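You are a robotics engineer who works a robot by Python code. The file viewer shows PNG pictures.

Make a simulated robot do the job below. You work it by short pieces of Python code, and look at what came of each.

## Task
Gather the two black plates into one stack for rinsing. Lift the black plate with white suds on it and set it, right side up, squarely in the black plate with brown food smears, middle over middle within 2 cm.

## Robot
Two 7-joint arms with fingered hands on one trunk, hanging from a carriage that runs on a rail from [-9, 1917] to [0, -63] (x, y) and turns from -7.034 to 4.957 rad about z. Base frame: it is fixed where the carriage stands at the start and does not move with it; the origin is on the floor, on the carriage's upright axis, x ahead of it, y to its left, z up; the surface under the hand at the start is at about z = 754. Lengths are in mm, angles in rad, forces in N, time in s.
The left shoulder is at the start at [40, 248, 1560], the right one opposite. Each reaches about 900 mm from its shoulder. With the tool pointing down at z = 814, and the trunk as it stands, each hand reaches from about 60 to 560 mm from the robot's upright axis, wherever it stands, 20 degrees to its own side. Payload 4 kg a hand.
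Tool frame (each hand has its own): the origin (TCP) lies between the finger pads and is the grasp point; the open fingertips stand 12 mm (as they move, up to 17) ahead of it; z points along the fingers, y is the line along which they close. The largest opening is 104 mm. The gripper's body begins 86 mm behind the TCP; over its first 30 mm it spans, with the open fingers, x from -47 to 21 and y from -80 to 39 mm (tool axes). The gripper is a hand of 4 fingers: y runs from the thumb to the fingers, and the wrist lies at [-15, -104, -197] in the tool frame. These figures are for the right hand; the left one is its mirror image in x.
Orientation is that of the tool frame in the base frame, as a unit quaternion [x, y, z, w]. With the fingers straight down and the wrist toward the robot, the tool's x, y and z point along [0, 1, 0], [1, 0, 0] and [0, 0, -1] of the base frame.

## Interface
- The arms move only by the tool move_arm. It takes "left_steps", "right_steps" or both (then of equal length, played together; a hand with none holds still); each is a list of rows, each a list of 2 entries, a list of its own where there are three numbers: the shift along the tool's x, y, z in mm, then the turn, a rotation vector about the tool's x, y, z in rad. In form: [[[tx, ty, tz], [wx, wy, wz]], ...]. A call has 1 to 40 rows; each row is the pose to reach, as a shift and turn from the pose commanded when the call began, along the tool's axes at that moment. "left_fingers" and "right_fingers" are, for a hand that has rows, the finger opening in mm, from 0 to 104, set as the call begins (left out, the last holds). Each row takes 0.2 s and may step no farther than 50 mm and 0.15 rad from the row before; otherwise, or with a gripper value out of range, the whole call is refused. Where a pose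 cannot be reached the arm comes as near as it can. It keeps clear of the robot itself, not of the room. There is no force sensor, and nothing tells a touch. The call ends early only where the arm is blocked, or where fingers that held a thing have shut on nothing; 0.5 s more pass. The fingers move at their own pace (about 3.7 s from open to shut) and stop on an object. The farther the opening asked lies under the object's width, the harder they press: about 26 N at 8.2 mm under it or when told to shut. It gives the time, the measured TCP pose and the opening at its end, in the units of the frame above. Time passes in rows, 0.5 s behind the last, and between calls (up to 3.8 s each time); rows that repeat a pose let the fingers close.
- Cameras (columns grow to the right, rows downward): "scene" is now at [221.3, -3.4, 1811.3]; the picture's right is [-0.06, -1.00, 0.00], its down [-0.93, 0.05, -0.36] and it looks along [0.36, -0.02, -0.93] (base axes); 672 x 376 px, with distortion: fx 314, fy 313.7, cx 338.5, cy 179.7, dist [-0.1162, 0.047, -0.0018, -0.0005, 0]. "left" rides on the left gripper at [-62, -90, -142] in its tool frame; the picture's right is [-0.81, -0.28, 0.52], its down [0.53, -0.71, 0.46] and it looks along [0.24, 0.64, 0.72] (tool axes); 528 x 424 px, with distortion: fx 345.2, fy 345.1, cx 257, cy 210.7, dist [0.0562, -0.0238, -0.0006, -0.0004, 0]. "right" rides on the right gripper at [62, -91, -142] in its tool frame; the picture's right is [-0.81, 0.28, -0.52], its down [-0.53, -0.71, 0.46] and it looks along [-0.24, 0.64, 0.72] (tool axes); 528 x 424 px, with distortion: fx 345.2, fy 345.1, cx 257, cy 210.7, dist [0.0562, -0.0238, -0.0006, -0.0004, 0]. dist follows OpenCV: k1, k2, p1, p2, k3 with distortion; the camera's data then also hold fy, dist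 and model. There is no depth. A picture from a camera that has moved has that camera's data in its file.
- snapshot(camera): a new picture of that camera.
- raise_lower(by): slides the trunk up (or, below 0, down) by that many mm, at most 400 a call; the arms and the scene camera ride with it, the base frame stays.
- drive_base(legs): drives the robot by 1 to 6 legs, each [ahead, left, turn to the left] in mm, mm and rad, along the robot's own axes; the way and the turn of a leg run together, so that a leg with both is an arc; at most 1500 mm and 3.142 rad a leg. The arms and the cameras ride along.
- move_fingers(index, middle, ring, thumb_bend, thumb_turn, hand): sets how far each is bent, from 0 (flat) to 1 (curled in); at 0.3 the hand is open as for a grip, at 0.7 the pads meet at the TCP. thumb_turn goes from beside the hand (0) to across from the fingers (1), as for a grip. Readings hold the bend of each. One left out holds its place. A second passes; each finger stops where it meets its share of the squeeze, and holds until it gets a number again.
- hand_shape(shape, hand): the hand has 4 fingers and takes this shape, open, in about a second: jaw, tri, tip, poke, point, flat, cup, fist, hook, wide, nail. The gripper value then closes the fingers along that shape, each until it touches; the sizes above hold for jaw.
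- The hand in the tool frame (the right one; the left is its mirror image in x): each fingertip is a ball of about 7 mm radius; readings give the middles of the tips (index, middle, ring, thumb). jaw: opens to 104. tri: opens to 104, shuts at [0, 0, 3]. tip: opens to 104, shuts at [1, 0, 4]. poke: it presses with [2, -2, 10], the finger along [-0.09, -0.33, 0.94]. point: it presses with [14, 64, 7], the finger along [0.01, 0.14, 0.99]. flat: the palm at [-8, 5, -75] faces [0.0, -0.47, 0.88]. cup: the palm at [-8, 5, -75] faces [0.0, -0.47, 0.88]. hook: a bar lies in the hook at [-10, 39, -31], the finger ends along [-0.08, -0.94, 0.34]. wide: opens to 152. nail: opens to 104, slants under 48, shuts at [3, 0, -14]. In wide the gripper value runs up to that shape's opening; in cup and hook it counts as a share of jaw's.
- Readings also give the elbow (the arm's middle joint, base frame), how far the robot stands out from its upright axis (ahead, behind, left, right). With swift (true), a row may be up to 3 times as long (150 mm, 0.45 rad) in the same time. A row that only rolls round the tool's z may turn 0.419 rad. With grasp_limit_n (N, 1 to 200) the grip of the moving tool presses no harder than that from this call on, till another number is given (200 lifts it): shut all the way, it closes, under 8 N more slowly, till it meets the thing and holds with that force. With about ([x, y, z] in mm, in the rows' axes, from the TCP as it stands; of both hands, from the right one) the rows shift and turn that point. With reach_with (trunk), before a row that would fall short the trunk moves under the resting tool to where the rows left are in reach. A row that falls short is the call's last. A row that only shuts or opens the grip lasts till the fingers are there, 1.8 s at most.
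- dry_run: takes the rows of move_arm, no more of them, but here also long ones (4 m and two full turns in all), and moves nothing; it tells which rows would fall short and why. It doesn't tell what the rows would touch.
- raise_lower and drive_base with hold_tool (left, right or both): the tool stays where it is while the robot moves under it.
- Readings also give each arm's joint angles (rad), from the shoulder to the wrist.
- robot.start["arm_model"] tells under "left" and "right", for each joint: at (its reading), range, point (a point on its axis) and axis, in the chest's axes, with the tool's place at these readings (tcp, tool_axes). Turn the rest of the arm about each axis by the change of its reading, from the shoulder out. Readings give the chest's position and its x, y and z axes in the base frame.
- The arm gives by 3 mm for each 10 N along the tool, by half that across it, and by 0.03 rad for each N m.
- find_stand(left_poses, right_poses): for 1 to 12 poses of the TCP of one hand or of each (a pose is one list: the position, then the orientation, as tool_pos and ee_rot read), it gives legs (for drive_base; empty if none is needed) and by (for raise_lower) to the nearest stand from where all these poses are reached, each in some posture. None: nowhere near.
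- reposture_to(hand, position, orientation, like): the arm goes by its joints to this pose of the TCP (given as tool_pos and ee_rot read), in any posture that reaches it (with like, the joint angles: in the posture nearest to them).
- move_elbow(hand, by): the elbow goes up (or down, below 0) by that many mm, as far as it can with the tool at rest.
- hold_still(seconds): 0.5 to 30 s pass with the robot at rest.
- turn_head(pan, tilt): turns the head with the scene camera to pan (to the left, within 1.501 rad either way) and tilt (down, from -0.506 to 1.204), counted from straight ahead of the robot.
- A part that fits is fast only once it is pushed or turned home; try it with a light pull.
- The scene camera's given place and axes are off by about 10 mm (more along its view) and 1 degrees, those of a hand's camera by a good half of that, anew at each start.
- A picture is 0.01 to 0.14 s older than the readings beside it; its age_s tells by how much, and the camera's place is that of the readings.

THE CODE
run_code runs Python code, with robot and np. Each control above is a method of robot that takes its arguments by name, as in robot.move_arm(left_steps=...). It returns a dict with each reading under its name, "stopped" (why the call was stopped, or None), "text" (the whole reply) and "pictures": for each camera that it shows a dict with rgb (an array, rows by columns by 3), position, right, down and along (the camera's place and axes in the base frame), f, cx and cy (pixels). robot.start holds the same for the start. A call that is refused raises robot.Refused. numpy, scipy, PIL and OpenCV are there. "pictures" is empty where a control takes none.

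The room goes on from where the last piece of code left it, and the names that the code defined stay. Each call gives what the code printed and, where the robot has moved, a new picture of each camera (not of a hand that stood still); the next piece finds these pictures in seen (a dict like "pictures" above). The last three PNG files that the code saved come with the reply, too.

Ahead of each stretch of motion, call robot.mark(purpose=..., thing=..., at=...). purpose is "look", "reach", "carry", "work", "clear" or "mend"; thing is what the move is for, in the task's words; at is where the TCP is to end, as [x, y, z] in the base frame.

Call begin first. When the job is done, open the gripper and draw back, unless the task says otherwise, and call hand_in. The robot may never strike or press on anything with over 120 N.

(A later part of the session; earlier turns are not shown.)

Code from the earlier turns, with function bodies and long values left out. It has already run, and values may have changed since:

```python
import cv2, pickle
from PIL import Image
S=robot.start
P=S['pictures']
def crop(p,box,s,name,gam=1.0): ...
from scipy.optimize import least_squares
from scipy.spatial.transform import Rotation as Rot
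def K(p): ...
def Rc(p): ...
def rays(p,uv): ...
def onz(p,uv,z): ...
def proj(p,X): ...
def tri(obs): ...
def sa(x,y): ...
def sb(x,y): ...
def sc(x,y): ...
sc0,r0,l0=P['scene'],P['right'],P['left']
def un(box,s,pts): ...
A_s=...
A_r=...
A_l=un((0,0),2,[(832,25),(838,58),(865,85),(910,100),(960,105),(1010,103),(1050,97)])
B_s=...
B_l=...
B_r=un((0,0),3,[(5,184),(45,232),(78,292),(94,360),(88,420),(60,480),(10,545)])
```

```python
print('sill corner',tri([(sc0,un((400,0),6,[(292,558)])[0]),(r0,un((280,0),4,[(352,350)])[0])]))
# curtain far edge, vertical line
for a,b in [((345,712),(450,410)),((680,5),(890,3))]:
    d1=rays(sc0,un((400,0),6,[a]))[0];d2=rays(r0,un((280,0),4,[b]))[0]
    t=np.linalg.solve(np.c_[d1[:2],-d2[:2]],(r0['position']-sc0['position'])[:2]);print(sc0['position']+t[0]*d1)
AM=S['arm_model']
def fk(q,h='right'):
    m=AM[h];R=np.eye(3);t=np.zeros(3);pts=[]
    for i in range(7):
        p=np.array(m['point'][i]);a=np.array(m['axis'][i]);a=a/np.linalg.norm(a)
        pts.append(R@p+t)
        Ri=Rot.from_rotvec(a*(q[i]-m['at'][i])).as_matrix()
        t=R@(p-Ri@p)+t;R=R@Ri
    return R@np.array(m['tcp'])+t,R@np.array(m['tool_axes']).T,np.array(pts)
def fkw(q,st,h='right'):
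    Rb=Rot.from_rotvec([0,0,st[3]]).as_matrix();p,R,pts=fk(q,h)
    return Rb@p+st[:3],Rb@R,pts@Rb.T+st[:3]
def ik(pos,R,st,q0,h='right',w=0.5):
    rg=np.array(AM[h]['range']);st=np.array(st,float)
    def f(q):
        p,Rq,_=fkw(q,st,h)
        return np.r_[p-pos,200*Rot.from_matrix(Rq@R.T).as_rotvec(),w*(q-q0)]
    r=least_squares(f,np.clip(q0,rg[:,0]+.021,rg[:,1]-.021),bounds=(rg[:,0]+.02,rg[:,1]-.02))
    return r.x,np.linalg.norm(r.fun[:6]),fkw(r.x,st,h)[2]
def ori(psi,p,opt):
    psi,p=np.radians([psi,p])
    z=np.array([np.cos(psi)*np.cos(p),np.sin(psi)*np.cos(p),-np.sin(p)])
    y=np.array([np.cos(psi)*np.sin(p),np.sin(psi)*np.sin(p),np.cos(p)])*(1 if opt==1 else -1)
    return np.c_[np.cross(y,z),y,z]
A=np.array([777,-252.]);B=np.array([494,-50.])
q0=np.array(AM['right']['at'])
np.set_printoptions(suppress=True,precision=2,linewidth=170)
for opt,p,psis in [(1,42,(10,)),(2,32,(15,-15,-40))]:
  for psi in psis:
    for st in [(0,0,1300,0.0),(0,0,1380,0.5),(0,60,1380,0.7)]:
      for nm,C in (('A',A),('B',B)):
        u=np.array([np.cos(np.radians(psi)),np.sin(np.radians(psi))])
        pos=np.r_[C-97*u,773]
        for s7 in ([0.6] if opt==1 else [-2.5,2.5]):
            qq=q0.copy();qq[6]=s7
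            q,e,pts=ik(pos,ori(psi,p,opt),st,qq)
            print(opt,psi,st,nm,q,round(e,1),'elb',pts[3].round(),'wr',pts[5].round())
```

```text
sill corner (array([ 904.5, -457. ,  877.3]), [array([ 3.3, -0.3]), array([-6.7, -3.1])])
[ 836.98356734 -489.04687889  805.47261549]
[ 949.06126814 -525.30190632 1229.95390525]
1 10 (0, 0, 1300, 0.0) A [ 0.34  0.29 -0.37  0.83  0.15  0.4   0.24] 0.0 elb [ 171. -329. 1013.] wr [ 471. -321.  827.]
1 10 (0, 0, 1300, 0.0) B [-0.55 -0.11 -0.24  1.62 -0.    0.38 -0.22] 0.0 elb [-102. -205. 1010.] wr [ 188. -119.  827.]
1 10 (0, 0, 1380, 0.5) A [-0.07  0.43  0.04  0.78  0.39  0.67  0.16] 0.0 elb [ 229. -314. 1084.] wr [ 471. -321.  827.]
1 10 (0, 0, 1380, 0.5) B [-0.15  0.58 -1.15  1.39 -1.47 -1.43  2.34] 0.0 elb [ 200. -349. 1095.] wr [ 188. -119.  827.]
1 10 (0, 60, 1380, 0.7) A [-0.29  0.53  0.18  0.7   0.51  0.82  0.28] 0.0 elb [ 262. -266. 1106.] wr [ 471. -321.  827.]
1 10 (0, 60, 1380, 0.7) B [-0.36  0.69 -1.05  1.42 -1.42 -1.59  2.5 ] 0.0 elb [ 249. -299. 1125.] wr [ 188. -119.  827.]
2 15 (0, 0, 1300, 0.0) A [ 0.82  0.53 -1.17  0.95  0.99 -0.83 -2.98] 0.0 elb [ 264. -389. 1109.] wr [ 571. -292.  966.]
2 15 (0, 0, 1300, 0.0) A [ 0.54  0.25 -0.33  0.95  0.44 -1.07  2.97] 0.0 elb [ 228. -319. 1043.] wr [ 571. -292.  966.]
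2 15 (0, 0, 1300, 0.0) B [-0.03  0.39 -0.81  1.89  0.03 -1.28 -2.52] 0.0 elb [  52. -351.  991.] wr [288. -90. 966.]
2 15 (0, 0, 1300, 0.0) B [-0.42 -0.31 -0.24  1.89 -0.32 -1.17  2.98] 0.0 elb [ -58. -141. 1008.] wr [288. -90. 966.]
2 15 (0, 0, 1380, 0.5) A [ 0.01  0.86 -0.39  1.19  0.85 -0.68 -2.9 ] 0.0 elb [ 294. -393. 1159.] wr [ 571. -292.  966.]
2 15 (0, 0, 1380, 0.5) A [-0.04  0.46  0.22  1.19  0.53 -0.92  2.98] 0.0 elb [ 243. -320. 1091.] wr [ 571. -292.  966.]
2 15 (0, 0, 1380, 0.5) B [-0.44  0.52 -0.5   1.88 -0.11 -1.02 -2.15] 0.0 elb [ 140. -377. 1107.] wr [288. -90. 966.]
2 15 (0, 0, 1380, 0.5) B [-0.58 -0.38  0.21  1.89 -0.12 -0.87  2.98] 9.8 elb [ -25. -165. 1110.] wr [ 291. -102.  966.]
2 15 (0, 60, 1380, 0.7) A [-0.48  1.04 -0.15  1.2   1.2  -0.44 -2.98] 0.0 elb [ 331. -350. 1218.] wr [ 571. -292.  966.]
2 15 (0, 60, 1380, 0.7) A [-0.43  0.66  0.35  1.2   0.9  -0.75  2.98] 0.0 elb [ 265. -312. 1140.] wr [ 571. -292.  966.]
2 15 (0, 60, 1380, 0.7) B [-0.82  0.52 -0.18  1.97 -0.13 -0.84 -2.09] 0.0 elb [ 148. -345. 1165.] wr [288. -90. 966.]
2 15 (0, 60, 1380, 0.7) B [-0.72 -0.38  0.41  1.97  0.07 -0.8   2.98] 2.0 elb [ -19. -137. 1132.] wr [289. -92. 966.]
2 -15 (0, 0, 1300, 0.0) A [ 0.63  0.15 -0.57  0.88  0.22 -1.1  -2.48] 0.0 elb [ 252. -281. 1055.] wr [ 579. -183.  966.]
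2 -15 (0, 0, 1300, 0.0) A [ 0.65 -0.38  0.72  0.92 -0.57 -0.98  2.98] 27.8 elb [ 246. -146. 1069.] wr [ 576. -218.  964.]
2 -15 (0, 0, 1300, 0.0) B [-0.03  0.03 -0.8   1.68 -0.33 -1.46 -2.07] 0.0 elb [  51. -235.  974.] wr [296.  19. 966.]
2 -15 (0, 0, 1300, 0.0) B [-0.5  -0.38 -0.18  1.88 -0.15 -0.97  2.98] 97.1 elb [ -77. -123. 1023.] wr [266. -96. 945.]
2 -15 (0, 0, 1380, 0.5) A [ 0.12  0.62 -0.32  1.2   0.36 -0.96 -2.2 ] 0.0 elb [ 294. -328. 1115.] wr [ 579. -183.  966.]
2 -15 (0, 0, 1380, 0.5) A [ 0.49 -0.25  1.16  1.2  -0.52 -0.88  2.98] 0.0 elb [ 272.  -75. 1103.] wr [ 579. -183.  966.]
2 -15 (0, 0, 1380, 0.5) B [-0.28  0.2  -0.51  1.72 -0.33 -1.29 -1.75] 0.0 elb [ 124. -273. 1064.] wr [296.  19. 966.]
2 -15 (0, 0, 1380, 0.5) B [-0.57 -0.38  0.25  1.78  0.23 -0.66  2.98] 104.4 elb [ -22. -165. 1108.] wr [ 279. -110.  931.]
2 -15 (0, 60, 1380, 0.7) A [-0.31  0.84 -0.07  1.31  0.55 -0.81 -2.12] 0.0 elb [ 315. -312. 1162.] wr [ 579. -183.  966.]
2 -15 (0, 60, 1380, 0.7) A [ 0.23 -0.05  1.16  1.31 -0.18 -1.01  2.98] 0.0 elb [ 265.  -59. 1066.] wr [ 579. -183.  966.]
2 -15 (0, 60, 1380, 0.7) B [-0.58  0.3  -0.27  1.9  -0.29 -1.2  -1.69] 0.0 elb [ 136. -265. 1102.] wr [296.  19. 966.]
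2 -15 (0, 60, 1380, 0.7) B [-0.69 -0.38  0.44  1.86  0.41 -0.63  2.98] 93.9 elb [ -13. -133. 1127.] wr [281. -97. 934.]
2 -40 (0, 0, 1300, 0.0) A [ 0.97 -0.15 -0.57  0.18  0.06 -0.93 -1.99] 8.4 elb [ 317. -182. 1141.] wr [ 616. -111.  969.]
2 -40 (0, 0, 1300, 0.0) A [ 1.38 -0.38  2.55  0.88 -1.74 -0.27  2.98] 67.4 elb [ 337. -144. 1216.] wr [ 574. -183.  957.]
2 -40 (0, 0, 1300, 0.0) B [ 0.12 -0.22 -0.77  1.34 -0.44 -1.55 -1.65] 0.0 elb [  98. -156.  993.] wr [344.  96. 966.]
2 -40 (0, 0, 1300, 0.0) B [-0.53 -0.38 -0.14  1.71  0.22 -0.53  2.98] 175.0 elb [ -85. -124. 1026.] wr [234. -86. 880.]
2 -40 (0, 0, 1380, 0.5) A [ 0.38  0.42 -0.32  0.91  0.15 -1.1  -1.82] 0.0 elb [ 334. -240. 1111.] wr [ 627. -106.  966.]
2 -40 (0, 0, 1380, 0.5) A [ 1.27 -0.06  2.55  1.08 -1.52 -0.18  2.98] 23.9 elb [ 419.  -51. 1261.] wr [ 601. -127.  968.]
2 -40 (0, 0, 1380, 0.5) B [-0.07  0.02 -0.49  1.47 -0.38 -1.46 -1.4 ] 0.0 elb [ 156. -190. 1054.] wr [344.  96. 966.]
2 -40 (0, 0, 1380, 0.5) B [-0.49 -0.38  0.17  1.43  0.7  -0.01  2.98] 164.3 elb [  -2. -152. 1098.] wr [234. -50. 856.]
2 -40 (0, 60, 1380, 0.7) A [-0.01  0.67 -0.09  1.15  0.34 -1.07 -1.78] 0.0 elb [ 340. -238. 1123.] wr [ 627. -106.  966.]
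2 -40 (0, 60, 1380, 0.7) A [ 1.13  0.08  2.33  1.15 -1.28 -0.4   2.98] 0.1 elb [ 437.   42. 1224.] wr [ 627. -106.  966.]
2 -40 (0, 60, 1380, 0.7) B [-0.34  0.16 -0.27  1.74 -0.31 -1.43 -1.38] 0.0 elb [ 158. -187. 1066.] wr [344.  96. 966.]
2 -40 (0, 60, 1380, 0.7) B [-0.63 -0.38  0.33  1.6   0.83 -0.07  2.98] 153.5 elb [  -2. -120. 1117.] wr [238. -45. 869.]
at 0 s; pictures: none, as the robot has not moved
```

```python
lip=un((370,110),4,[(630,152),(520,168),(420,203),(330,250),(240,320),(170,410),(135,490),(120,580),(135,690),(180,785),(240,860),(330,945),(440,1025),(540,1080),(630,1118)])
flo=un((370,110),4,[(630,240),(540,255),(470,278),(330,360),(280,410),(245,470),(222,560),(222,660),(245,750),(300,835),(400,915),(500,975),(630,1030)])
c0=np.array([491.1,-51.7])
for n,u in (('lip',lip),('floor',flo)):
    r=least_squares(lambda c:np.linalg.norm(onz(l0,u,c[0])[:,:2]-c0,axis=1)-c[1],[770,90]);print(n,r.x,np.std(r.fun))
# fingertips in the hand cameras
def pose(r,h='right'): return np.array(r[h+'_tool_pos']),Rot.from_quat(r[h+'_ee_rot']).as_matrix()
def draw(p,polys,box,s,name,gam=0.8):
    im=p['rgb'][box[1]:box[3],box[0]:box[2]];im=(255*(im/255.)**gam).astype(np.uint8)
    im=cv2.resize(im,None,fx=s,fy=s,interpolation=cv2.INTER_CUBIC)
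    for X,col,rad in polys:
        X=np.array(X,float).reshape(-1,3)
        uv=(proj(p,X)-box[:2]+.5)*s-.5
        for x,(a,b) in zip(X,uv):
            dd=(x-p['position'])@p['along']
            if dd>10 and abs(a)<5000 and abs(b)<5000: cv2.circle(im,(int(a),int(b)),int(rad*p['f']/dd*s) if rad else 2,col,1 if rad else -1)
    Image.fromarray(im).save(name)
for h,p,nm in (('right',r0,'a.png'),('left',l0,'b.png')):
    t,R=pose(S,h);X=np.array(S[h+'_fingertips'])@R.T+t
    draw(p,[(X,(255,0,0),7)],(0,0,528,424),2,nm)
t,R=pose(S);X=np.array(S['right_fingertips'])@R.T+t
t,R=pose(S,'left');X2=np.array(S['left_fingertips'])@R.T+t
draw(sc0,[(X,(255,0,0),7),(X2,(255,0,0),7),([r0['position'],l0['position']],(255,255,0),5)],(250,160,500,260),6,'c.png')
qA=Rot.from_matrix(ori(-20,32,2)).as_quat()
u=np.array([np.cos(np.radians(-20)),np.sin(np.radians(-20))])
print(robot.find_stand(right_poses=[list(map(float,np.r_[C-97*u,z,qA])) for C in (A,B) for z in (773,850)])['text'])
```

```text
lip [775.07 103.99] 0.9873997508956083
floor [760.08  87.86] 0.9690090541347004
legs: [[0.0, 0.0, 0.262]]
by: -400.0
at 0 s; pictures: scene, a.png, b.png, c.png
```

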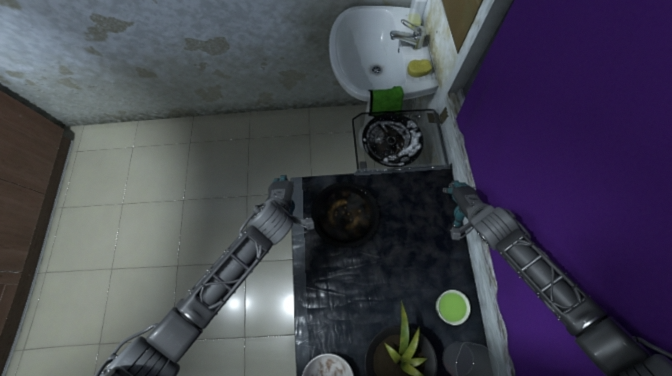

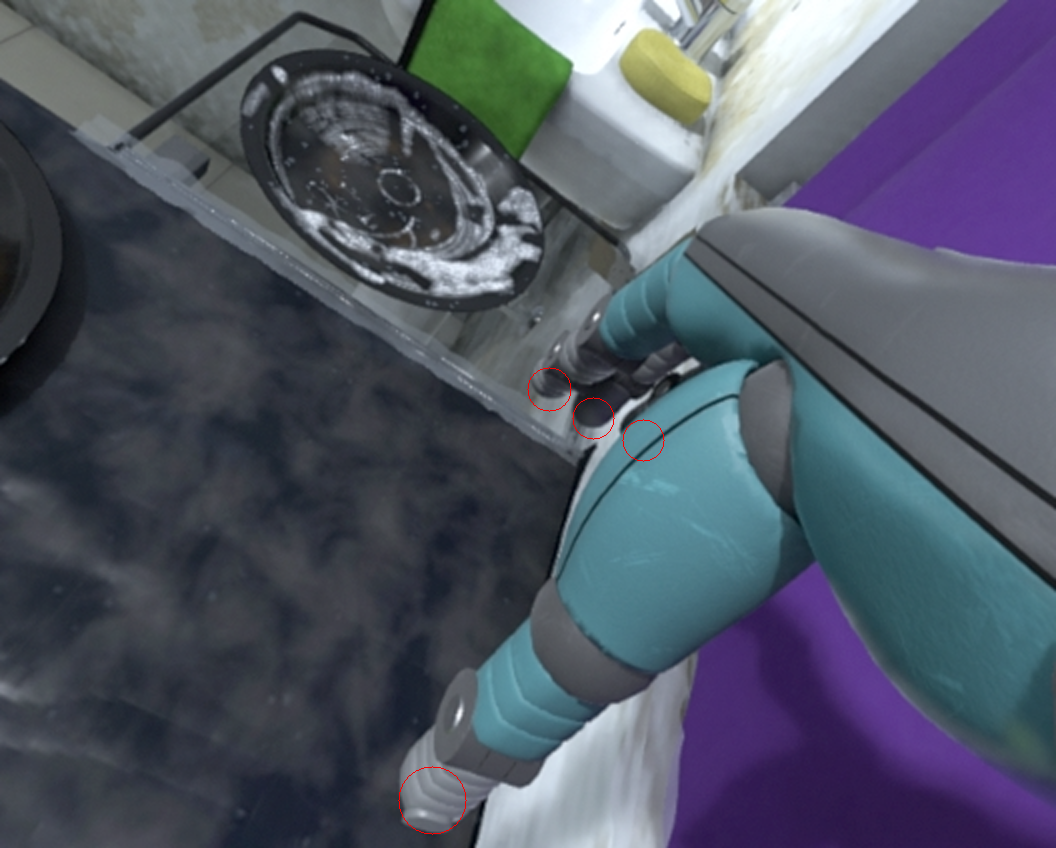

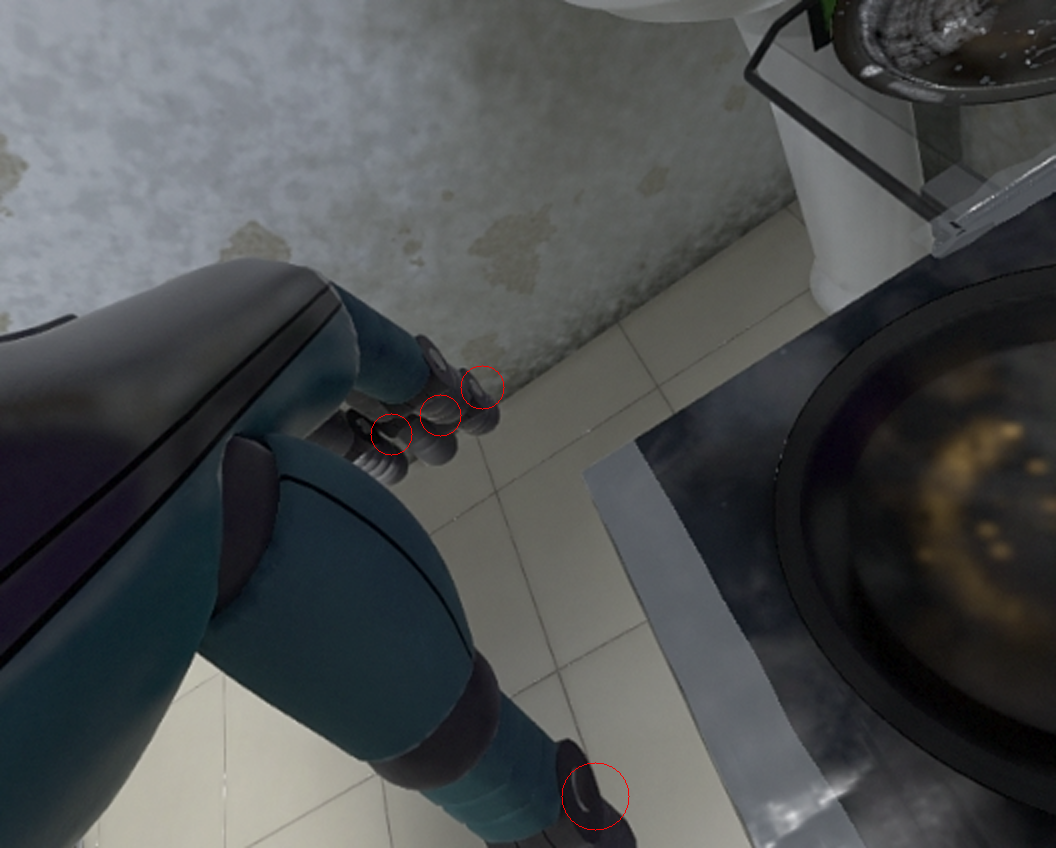

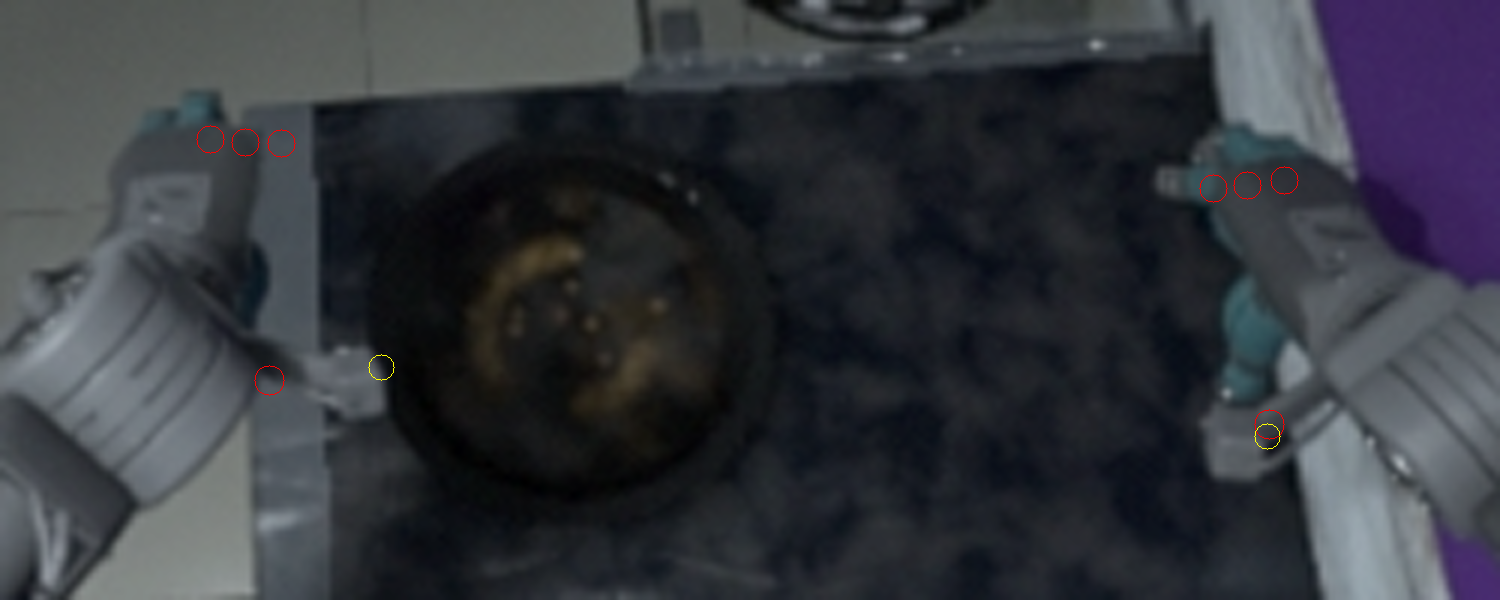

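```python
print(onz(sc0,[(285,375),(240,375),(190,375),(60,375)],0))
t,R=pose(S)
def toolplane(p,uv,t,R,x):
    d=rays(p,uv)@R;o=(p['position']-t)@R
    return o+d*((x-o[0])/d[:,0])[:,None]
print('joints',toolplane(r0,un((170,130),4,[(430,185),(510,120)]),t,R,15), toolplane(r0,un((170,130),4,[(232,905)]),t,R,10))
def grasp(C,psi,p,r,z,lat=-12):
    R=ori(psi,p,2);u=np.array([np.cos(np.radians(psi)),np.sin(np.radians(psi))])
    return np.r_[np.array(C)-r*u,z]-lat*R[:,0],R
for st in [(0,0,1350,0.5),(0,0,1330,0.5),(0,0,1360,0.55)]:
    for C in (A,B):
        pos,R=grasp(C,-32,27,102,771)
        q,e,pts=ik(pos,R,st,np.array([0.2,.4,-.4,1.3,0,-1.1,-1.8]));print(st,q,round(e,1),pts[3].round(),pts[5].round())
```

```text
[[-144.77  293.52    0.  ]
 [-137.11  528.46    0.  ]
 [-130.89  793.77    0.  ]
 [-106.18 1488.38    0.  ]]
joints [[ 15.    55.03 -13.2 ]
 [ 15.    51.71 -33.41]] [[ 10.   -48.22 -16.91]]
(0, 0, 1350, 0.5) [ 0.17  0.52 -0.3   1.23  0.11 -1.14 -1.85] 0.0 [ 296. -294. 1073.] [ 583. -127.  954.]
(0, 0, 1350, 0.5) [-0.13  0.17 -0.64  1.65 -0.39 -1.52 -1.39] 0.0 [ 157. -240. 1027.] [300.  75. 954.]
(0, 0, 1330, 0.5) [ 0.16  0.54 -0.28  1.3   0.13 -1.19 -1.86] 0.0 [ 294. -303. 1055.] [ 583. -127.  954.]
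(0, 0, 1330, 0.5) [-0.13  0.18 -0.64  1.72 -0.38 -1.57 -1.41] 0.0 [ 157. -243. 1007.] [300.  75. 954.]
(0, 0, 1360, 0.55) [ 0.12  0.54 -0.26  1.23  0.12 -1.11 -1.82] 0.0 [ 301. -295. 1084.] [ 583. -127.  954.]
(0, 0, 1360, 0.55) [-0.16  0.19 -0.61  1.65 -0.39 -1.5  -1.36] 0.0 [ 165. -240. 1038.] [300.  75. 954.]
at 0 s; pictures: none, as the robot has not moved
```

```python
robot.mark(purpose="reach",thing="black plate with white suds",at=[550,-130,964])
r1=robot.drive_base(legs=[[0,0,0.45]])
print(r1['text'])
```

```text
clock: 1.8
left_tool_pos: [396.0, 303.0, 966.6]
left_ee_rot: [0.536, 0.844, 0.0, 0.0]
left_gripper_width: 103.4
left_shape: jaw
left_bend: [0.3, 0.3, 0.3, 0.3, 0.97]
left_fingertips: [[-6.2, 57.8, 2.5], [11.3, 59.9, 4.5], [27.6, 60.3, -0.5], [0.4, -58.7, 2.0]]
left_joint angles: [0.148, 0.307, -0.738, 1.491, -0.155, -0.932, 0.874]
left_elbow: [-38.9, 340.9, 1252.4]
right_tool_pos: [548.8, -134.1, 963.5]
right_ee_rot: [0.536, 0.844, 0.001, 0.0]
right_gripper_width: 103.7
right_shape: jaw
right_bend: [0.3, 0.3, 0.3, 0.3, 0.97]
right_fingertips: [[6.3, 58.0, 3.3], [-11.3, 59.1, 3.8], [-28.4, 59.2, -0.4], [0.6, -58.8, 2.4]]
right_joint angles: [-0.133, 0.785, -0.45, 1.62, 0.267, -0.599, 0.648]
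right_elbow: [232.0, -406.7, 1316.5]
trunk travel left (down, up): [-682.0, 81.0]
robot x, y, heading: [3.3, -1.0, 0.437]
stands out: [563.0, 94.0, 406.0, 549.0]
chest position: [0.6, 0.5, 1559.3]
chest axes: [[0.9053, 0.4247, 0.0], [-0.4247, 0.9053, -0.0001], [0.0, 0.0001, 1.0]]
head pan, tilt: [-0.056, 1.201]
at 2 s; pictures: scene, right, left
```

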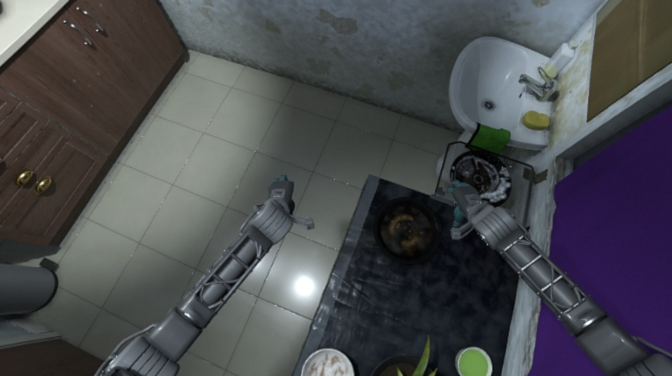

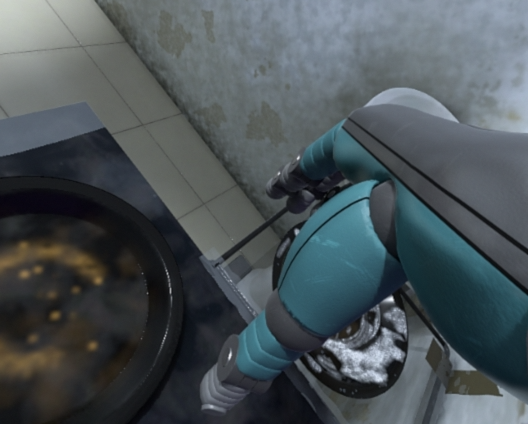

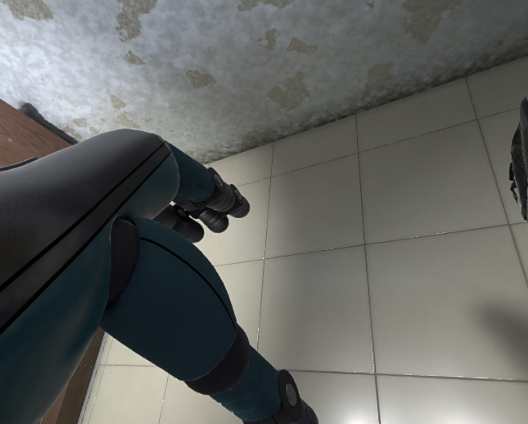

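```python
V={'s0':sc0,'r0':r0,'l0':l0,'s1':seen['scene'],'r1':seen['right'],'l1':seen['left']}
RD={'0':S,'1':r1}
from scipy.spatial.transform import Slerp
def rows_from(p0,R0,poses):
    return [[[float(v) for v in R0.T@(p-p0)],[float(v) for v in Rot.from_matrix(R0.T@R).as_rotvec()]] for p,R in poses]
def ease(n,a=0.25):
    t=(np.arange(n)+.5)/n;v=np.minimum(1,np.minimum(t,1-t)/a);return np.cumsum(v)/v.sum()
def line(p0,R0,p1,R1,n,a=0.25):
    w=Rot.from_matrix(R0.T@R1).as_rotvec()
    return [(p0+(p1-p0)*s,R0@Rot.from_rotvec(w*s).as_matrix()) for s in ease(n,a)]
def stand(r): return np.r_[r['chest position'],np.arctan2(r['chest axes'][0][1],r['chest axes'][0][0])]
p0,R0=pose(r1)
p1,R1=grasp(A,-32,27,150,1025)
path=line(p0,R0,p1,R1,23,0.15)
q=np.array(r1['right_joint angles'])
for p,R in path[::2]:
    q,e,pts=ik(p,R,stand(r1),q);print(q,round(e,1),pts[3].round(),pts[5].round())
rows=rows_from(p0,R0,path);print(p1,rows[-1])
print(robot.dry_run(right_steps=rows)['text'])
crop(V['s1'],(290,300,530,376),6,'c.png',0.7)
crop(V['r1'],(0,80,300,424),3,'a.png',0.6)
crop(V['r1'],(180,190,528,424),4,'b.png',0.7)
```

```text
[-0.13  0.79 -0.46  1.62  0.28 -0.6   0.64] 0.0 [ 234. -409. 1321.] [ 462. -192. 1162.]
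[-0.06  0.84 -0.53  1.61  0.35 -0.63  0.51] 0.0 [ 253. -412. 1331.] [ 475. -189. 1170.]
[ 0.06  0.89 -0.65  1.6   0.47 -0.69  0.28] 0.0 [ 279. -409. 1343.] [ 495. -181. 1183.]
[ 0.17  0.91 -0.74  1.57  0.56 -0.76  0.04] 0.0 [ 299. -403. 1351.] [ 512. -170. 1194.]
[ 0.26  0.91 -0.81  1.55  0.61 -0.84 -0.19] 0.0 [ 315. -395. 1356.] [ 526. -157. 1202.]
[ 0.35  0.91 -0.88  1.53  0.64 -0.91 -0.4 ] 0.0 [ 328. -386. 1360.] [ 536. -144. 1209.]
[ 0.42  0.89 -0.95  1.5   0.64 -0.99 -0.6 ] 0.0 [ 339. -377. 1363.] [ 544. -132. 1212.]
[ 0.48  0.88 -1.01  1.49  0.63 -1.05 -0.78] 0.0 [ 349. -369. 1366.] [ 548. -120. 1214.]
[ 0.53  0.87 -1.07  1.47  0.6  -1.11 -0.96] 0.0 [ 356. -363. 1369.] [ 548. -111. 1214.]
[ 0.57  0.87 -1.14  1.47  0.56 -1.15 -1.13] 0.0 [ 362. -359. 1372.] [ 547. -105. 1211.]
[ 0.6   0.88 -1.19  1.47  0.53 -1.17 -1.28] 0.0 [ 366. -357. 1376.] [ 544. -102. 1209.]
[ 0.61  0.88 -1.21  1.47  0.51 -1.18 -1.32] 0.0 [ 368. -357. 1377.] [ 543. -102. 1208.]
[ 643.43 -182.69 1025.  ] [[-84.14967016441635, 65.0972082272457, -61.48044014134082], [0.6320556559728647, -1.1556670374738551, -1.8882168116851152]]
every row is in reach
right fingertips at the last pose, as now bent (base frame): [[620.0, -176.0, 972.0], [629.0, -162.0, 971.0], [635.0, -145.0, 972.0], [668.0, -198.0, 1077.0]]
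at 3 s; pictures: scene, c.png, a.png, b.png
```

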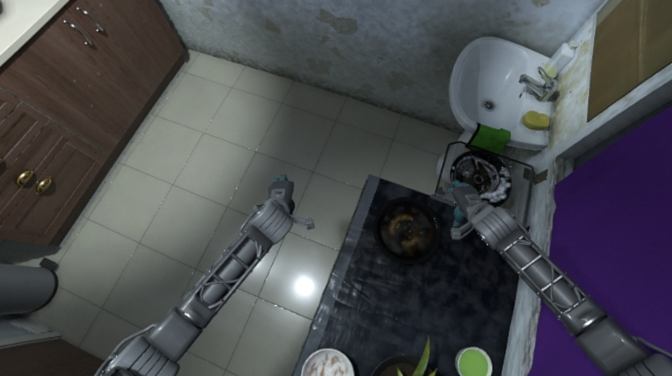

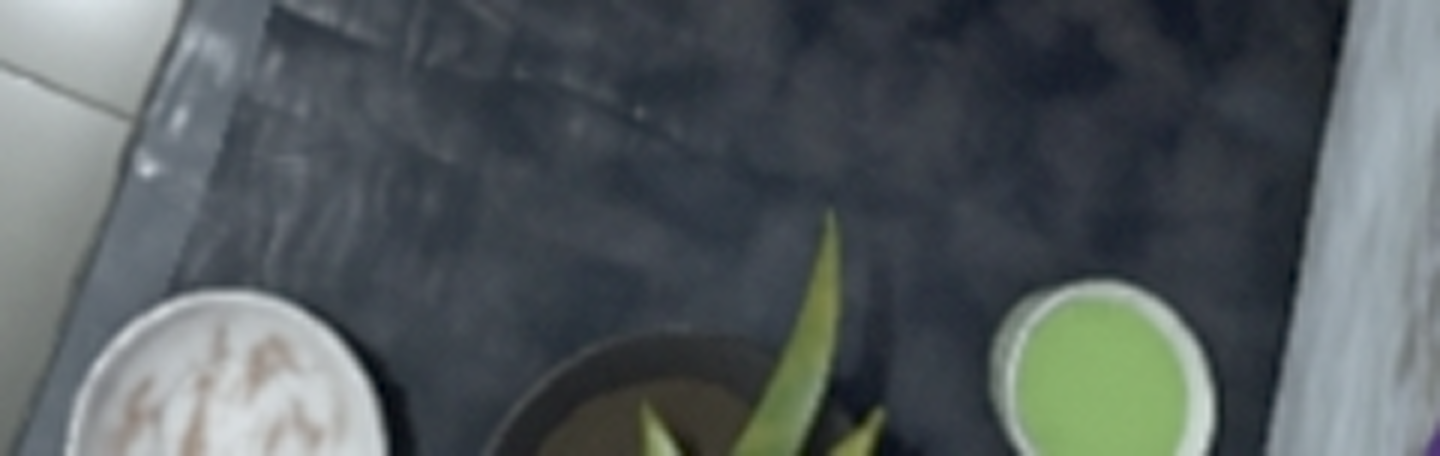

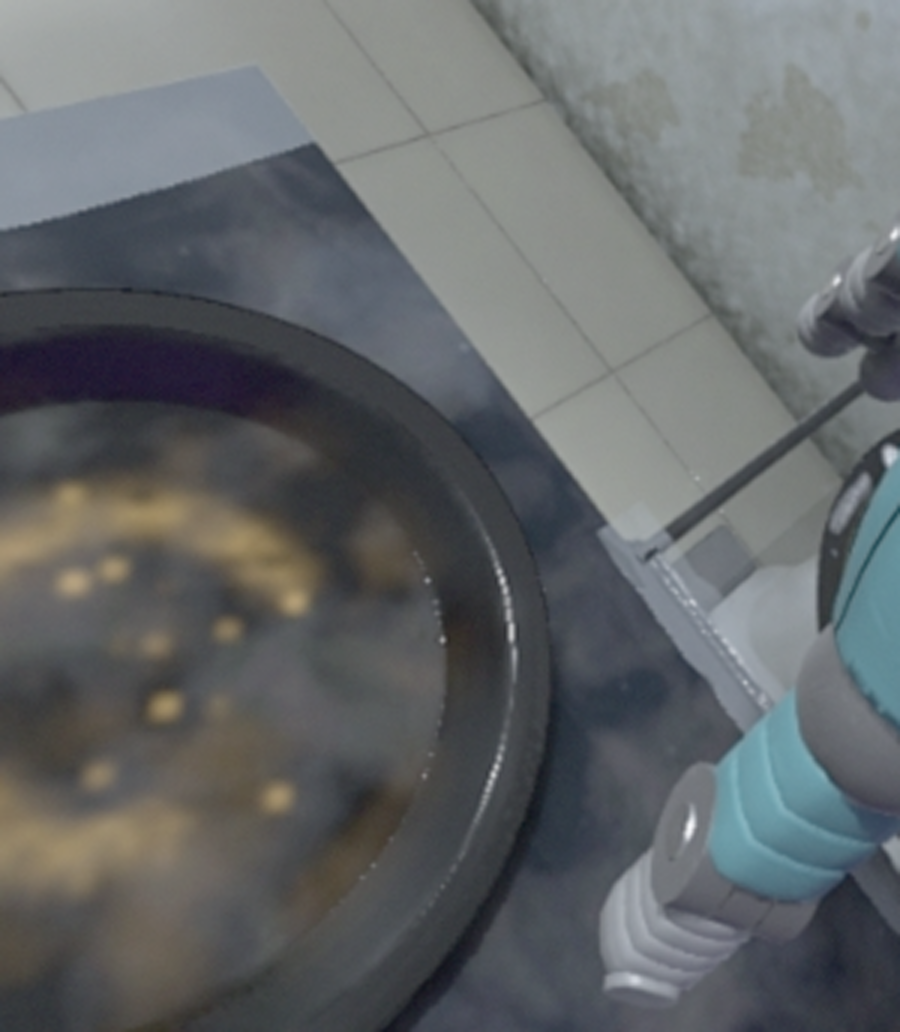

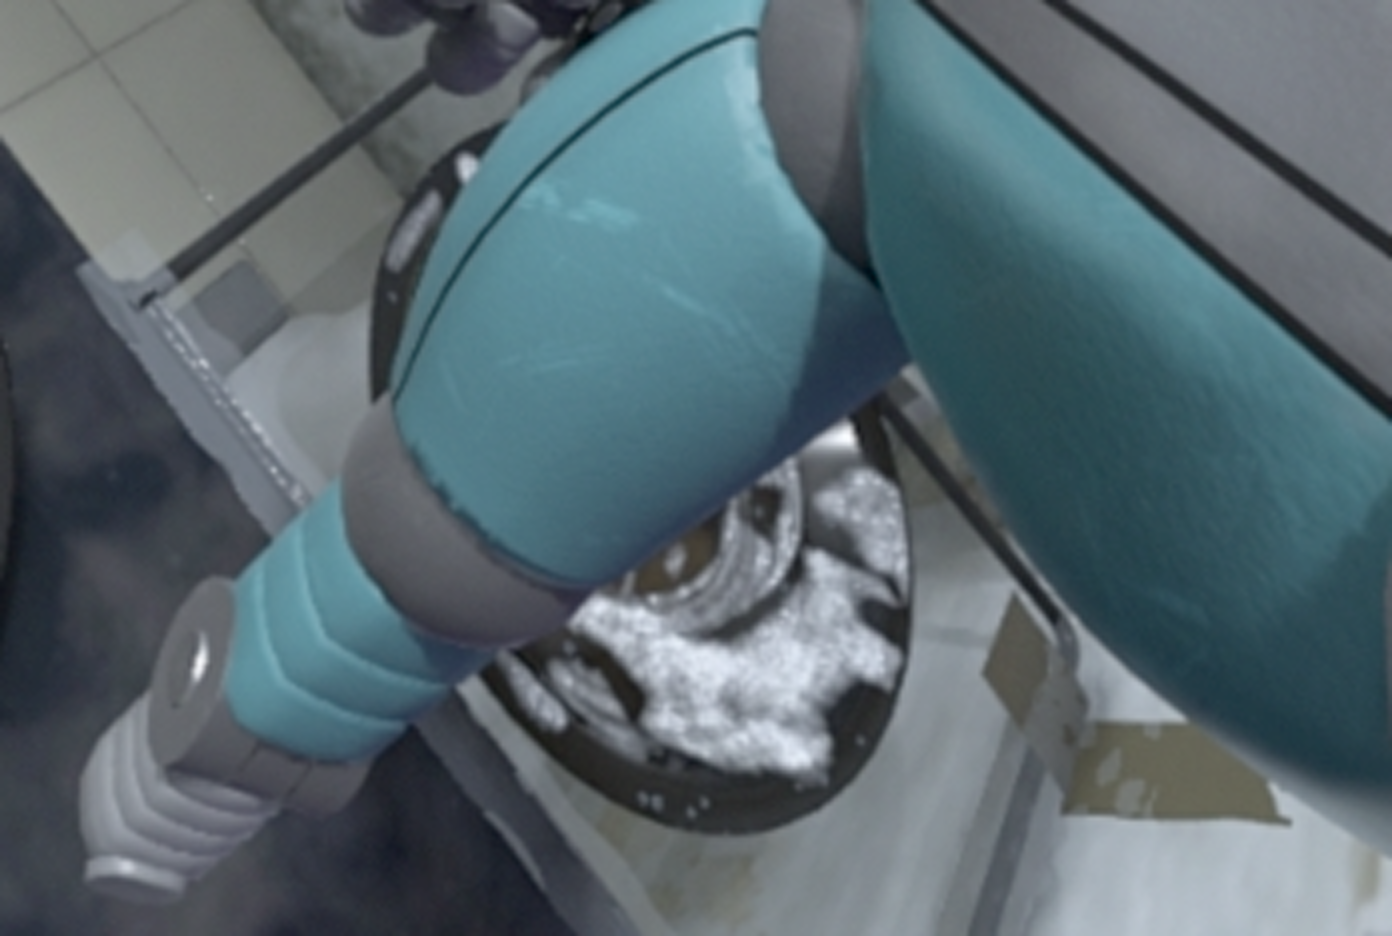

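```python
print('leaf',tri([(V['s0'],un((280,260),5,[(608,203)])[0]),(V['s1'],un((290,300),6,[(832,208)])[0])]))
print('leaf2',tri([(V['s0'],un((280,260),5,[(524,414)])[0]),(V['s1'],un((290,300),6,[(644,400)])[0])]))
print('leaf3',tri([(V['s0'],un((280,260),5,[(697,335)])[0]),(V['s1'],un((290,300),6,[(882,406)])[0])]))
robot.mark(purpose="reach",thing="black plate with white suds",at=[float(v) for v in p1])
r2=robot.move_arm(right_steps=rows,right_fingers=30)
print(r2['text'])
```

```text
leaf (array([ 206.3, -191.9,  818.3]), [array([0.1, 0.2]), array([ 0. , -0.2])])
leaf2 (array([  95.8, -125.6,  853.9]), [array([0.1, 0.3]), array([ 0. , -0.3])])
leaf3 (array([ 132.9, -223.8,  872.4]), [array([0. , 0.1]), array([-0., -0.])])
clock: 7.5
left_tool_pos: [396.0, 303.3, 966.6]
left_ee_rot: [0.536, 0.844, 0.0, 0.0]
left_gripper_width: 103.4
left_shape: jaw
left_bend: [0.3, 0.3, 0.3, 0.3, 0.97]
left_fingertips: [[-6.2, 57.8, 2.5], [11.3, 59.9, 4.5], [27.6, 60.3, -0.5], [0.4, -58.7, 2.0]]
left_joint angles: [0.148, 0.305, -0.738, 1.491, -0.157, -0.932, 0.874]
left_elbow: [-38.9, 340.9, 1252.4]
right_tool_pos: [644.0, -182.6, 1025.7]
right_ee_rot: [-0.417, 0.744, -0.458, 0.251]
right_gripper_width: 27.8
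right_shape: jaw
right_bend: [0.58, 0.59, 0.59, 0.6, 1.0]
right_fingertips: [[6.2, 22.0, 3.7], [-11.2, 22.8, 4.6], [-26.8, 22.4, 0.0], [-0.2, -23.6, 3.8]]
right_joint angles: [0.634, 0.874, -1.243, 1.461, 0.522, -1.18, -1.319]
right_elbow: [369.3, -355.6, 1378.7]
right joints allow a turn about the tool's z of: [4.189, -2.443]
trunk travel left (down, up): [-682.0, 81.0]
robot x, y, heading: [3.3, -1.0, 0.439]
stands out: [563.0, 94.0, 406.0, 555.0]
chest position: [0.6, 0.6, 1559.3]
chest axes: [[0.9052, 0.425, 0.0], [-0.425, 0.9052, -0.0001], [-0.0001, 0.0001, 1.0]]
head pan, tilt: [-0.056, 1.201]
at 7 s; pictures: scene, right
```

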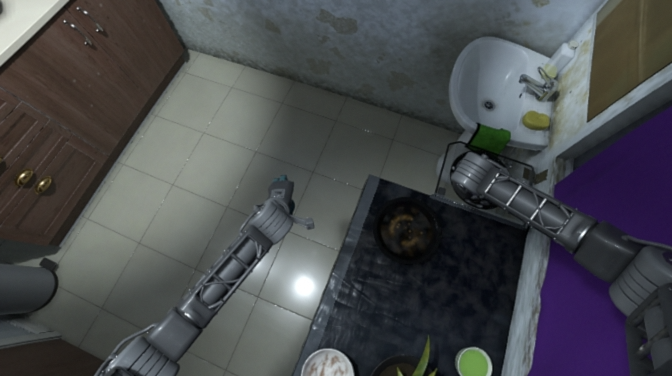

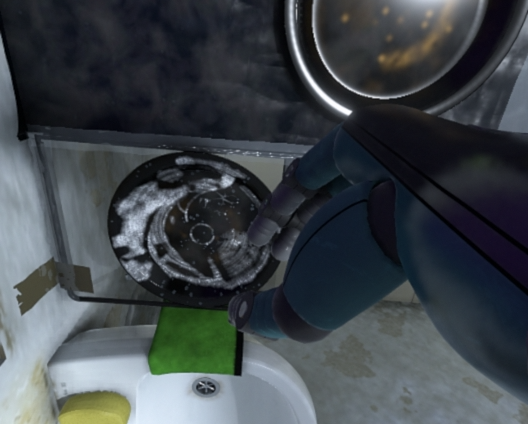

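```python
V['s2']=seen['scene'];V['r2']=seen['right'];RD['2']=r2
crop(V['r2'],(95,135,305,320),6,'a.png',0.6)
crop(V['r2'],(260,0,528,140),5,'b.png',0.6)
crop(V['r2'],(0,0,528,424),3,'c.png',0.6)
```

```text
at 7 s; pictures: a.png, b.png, c.png
```

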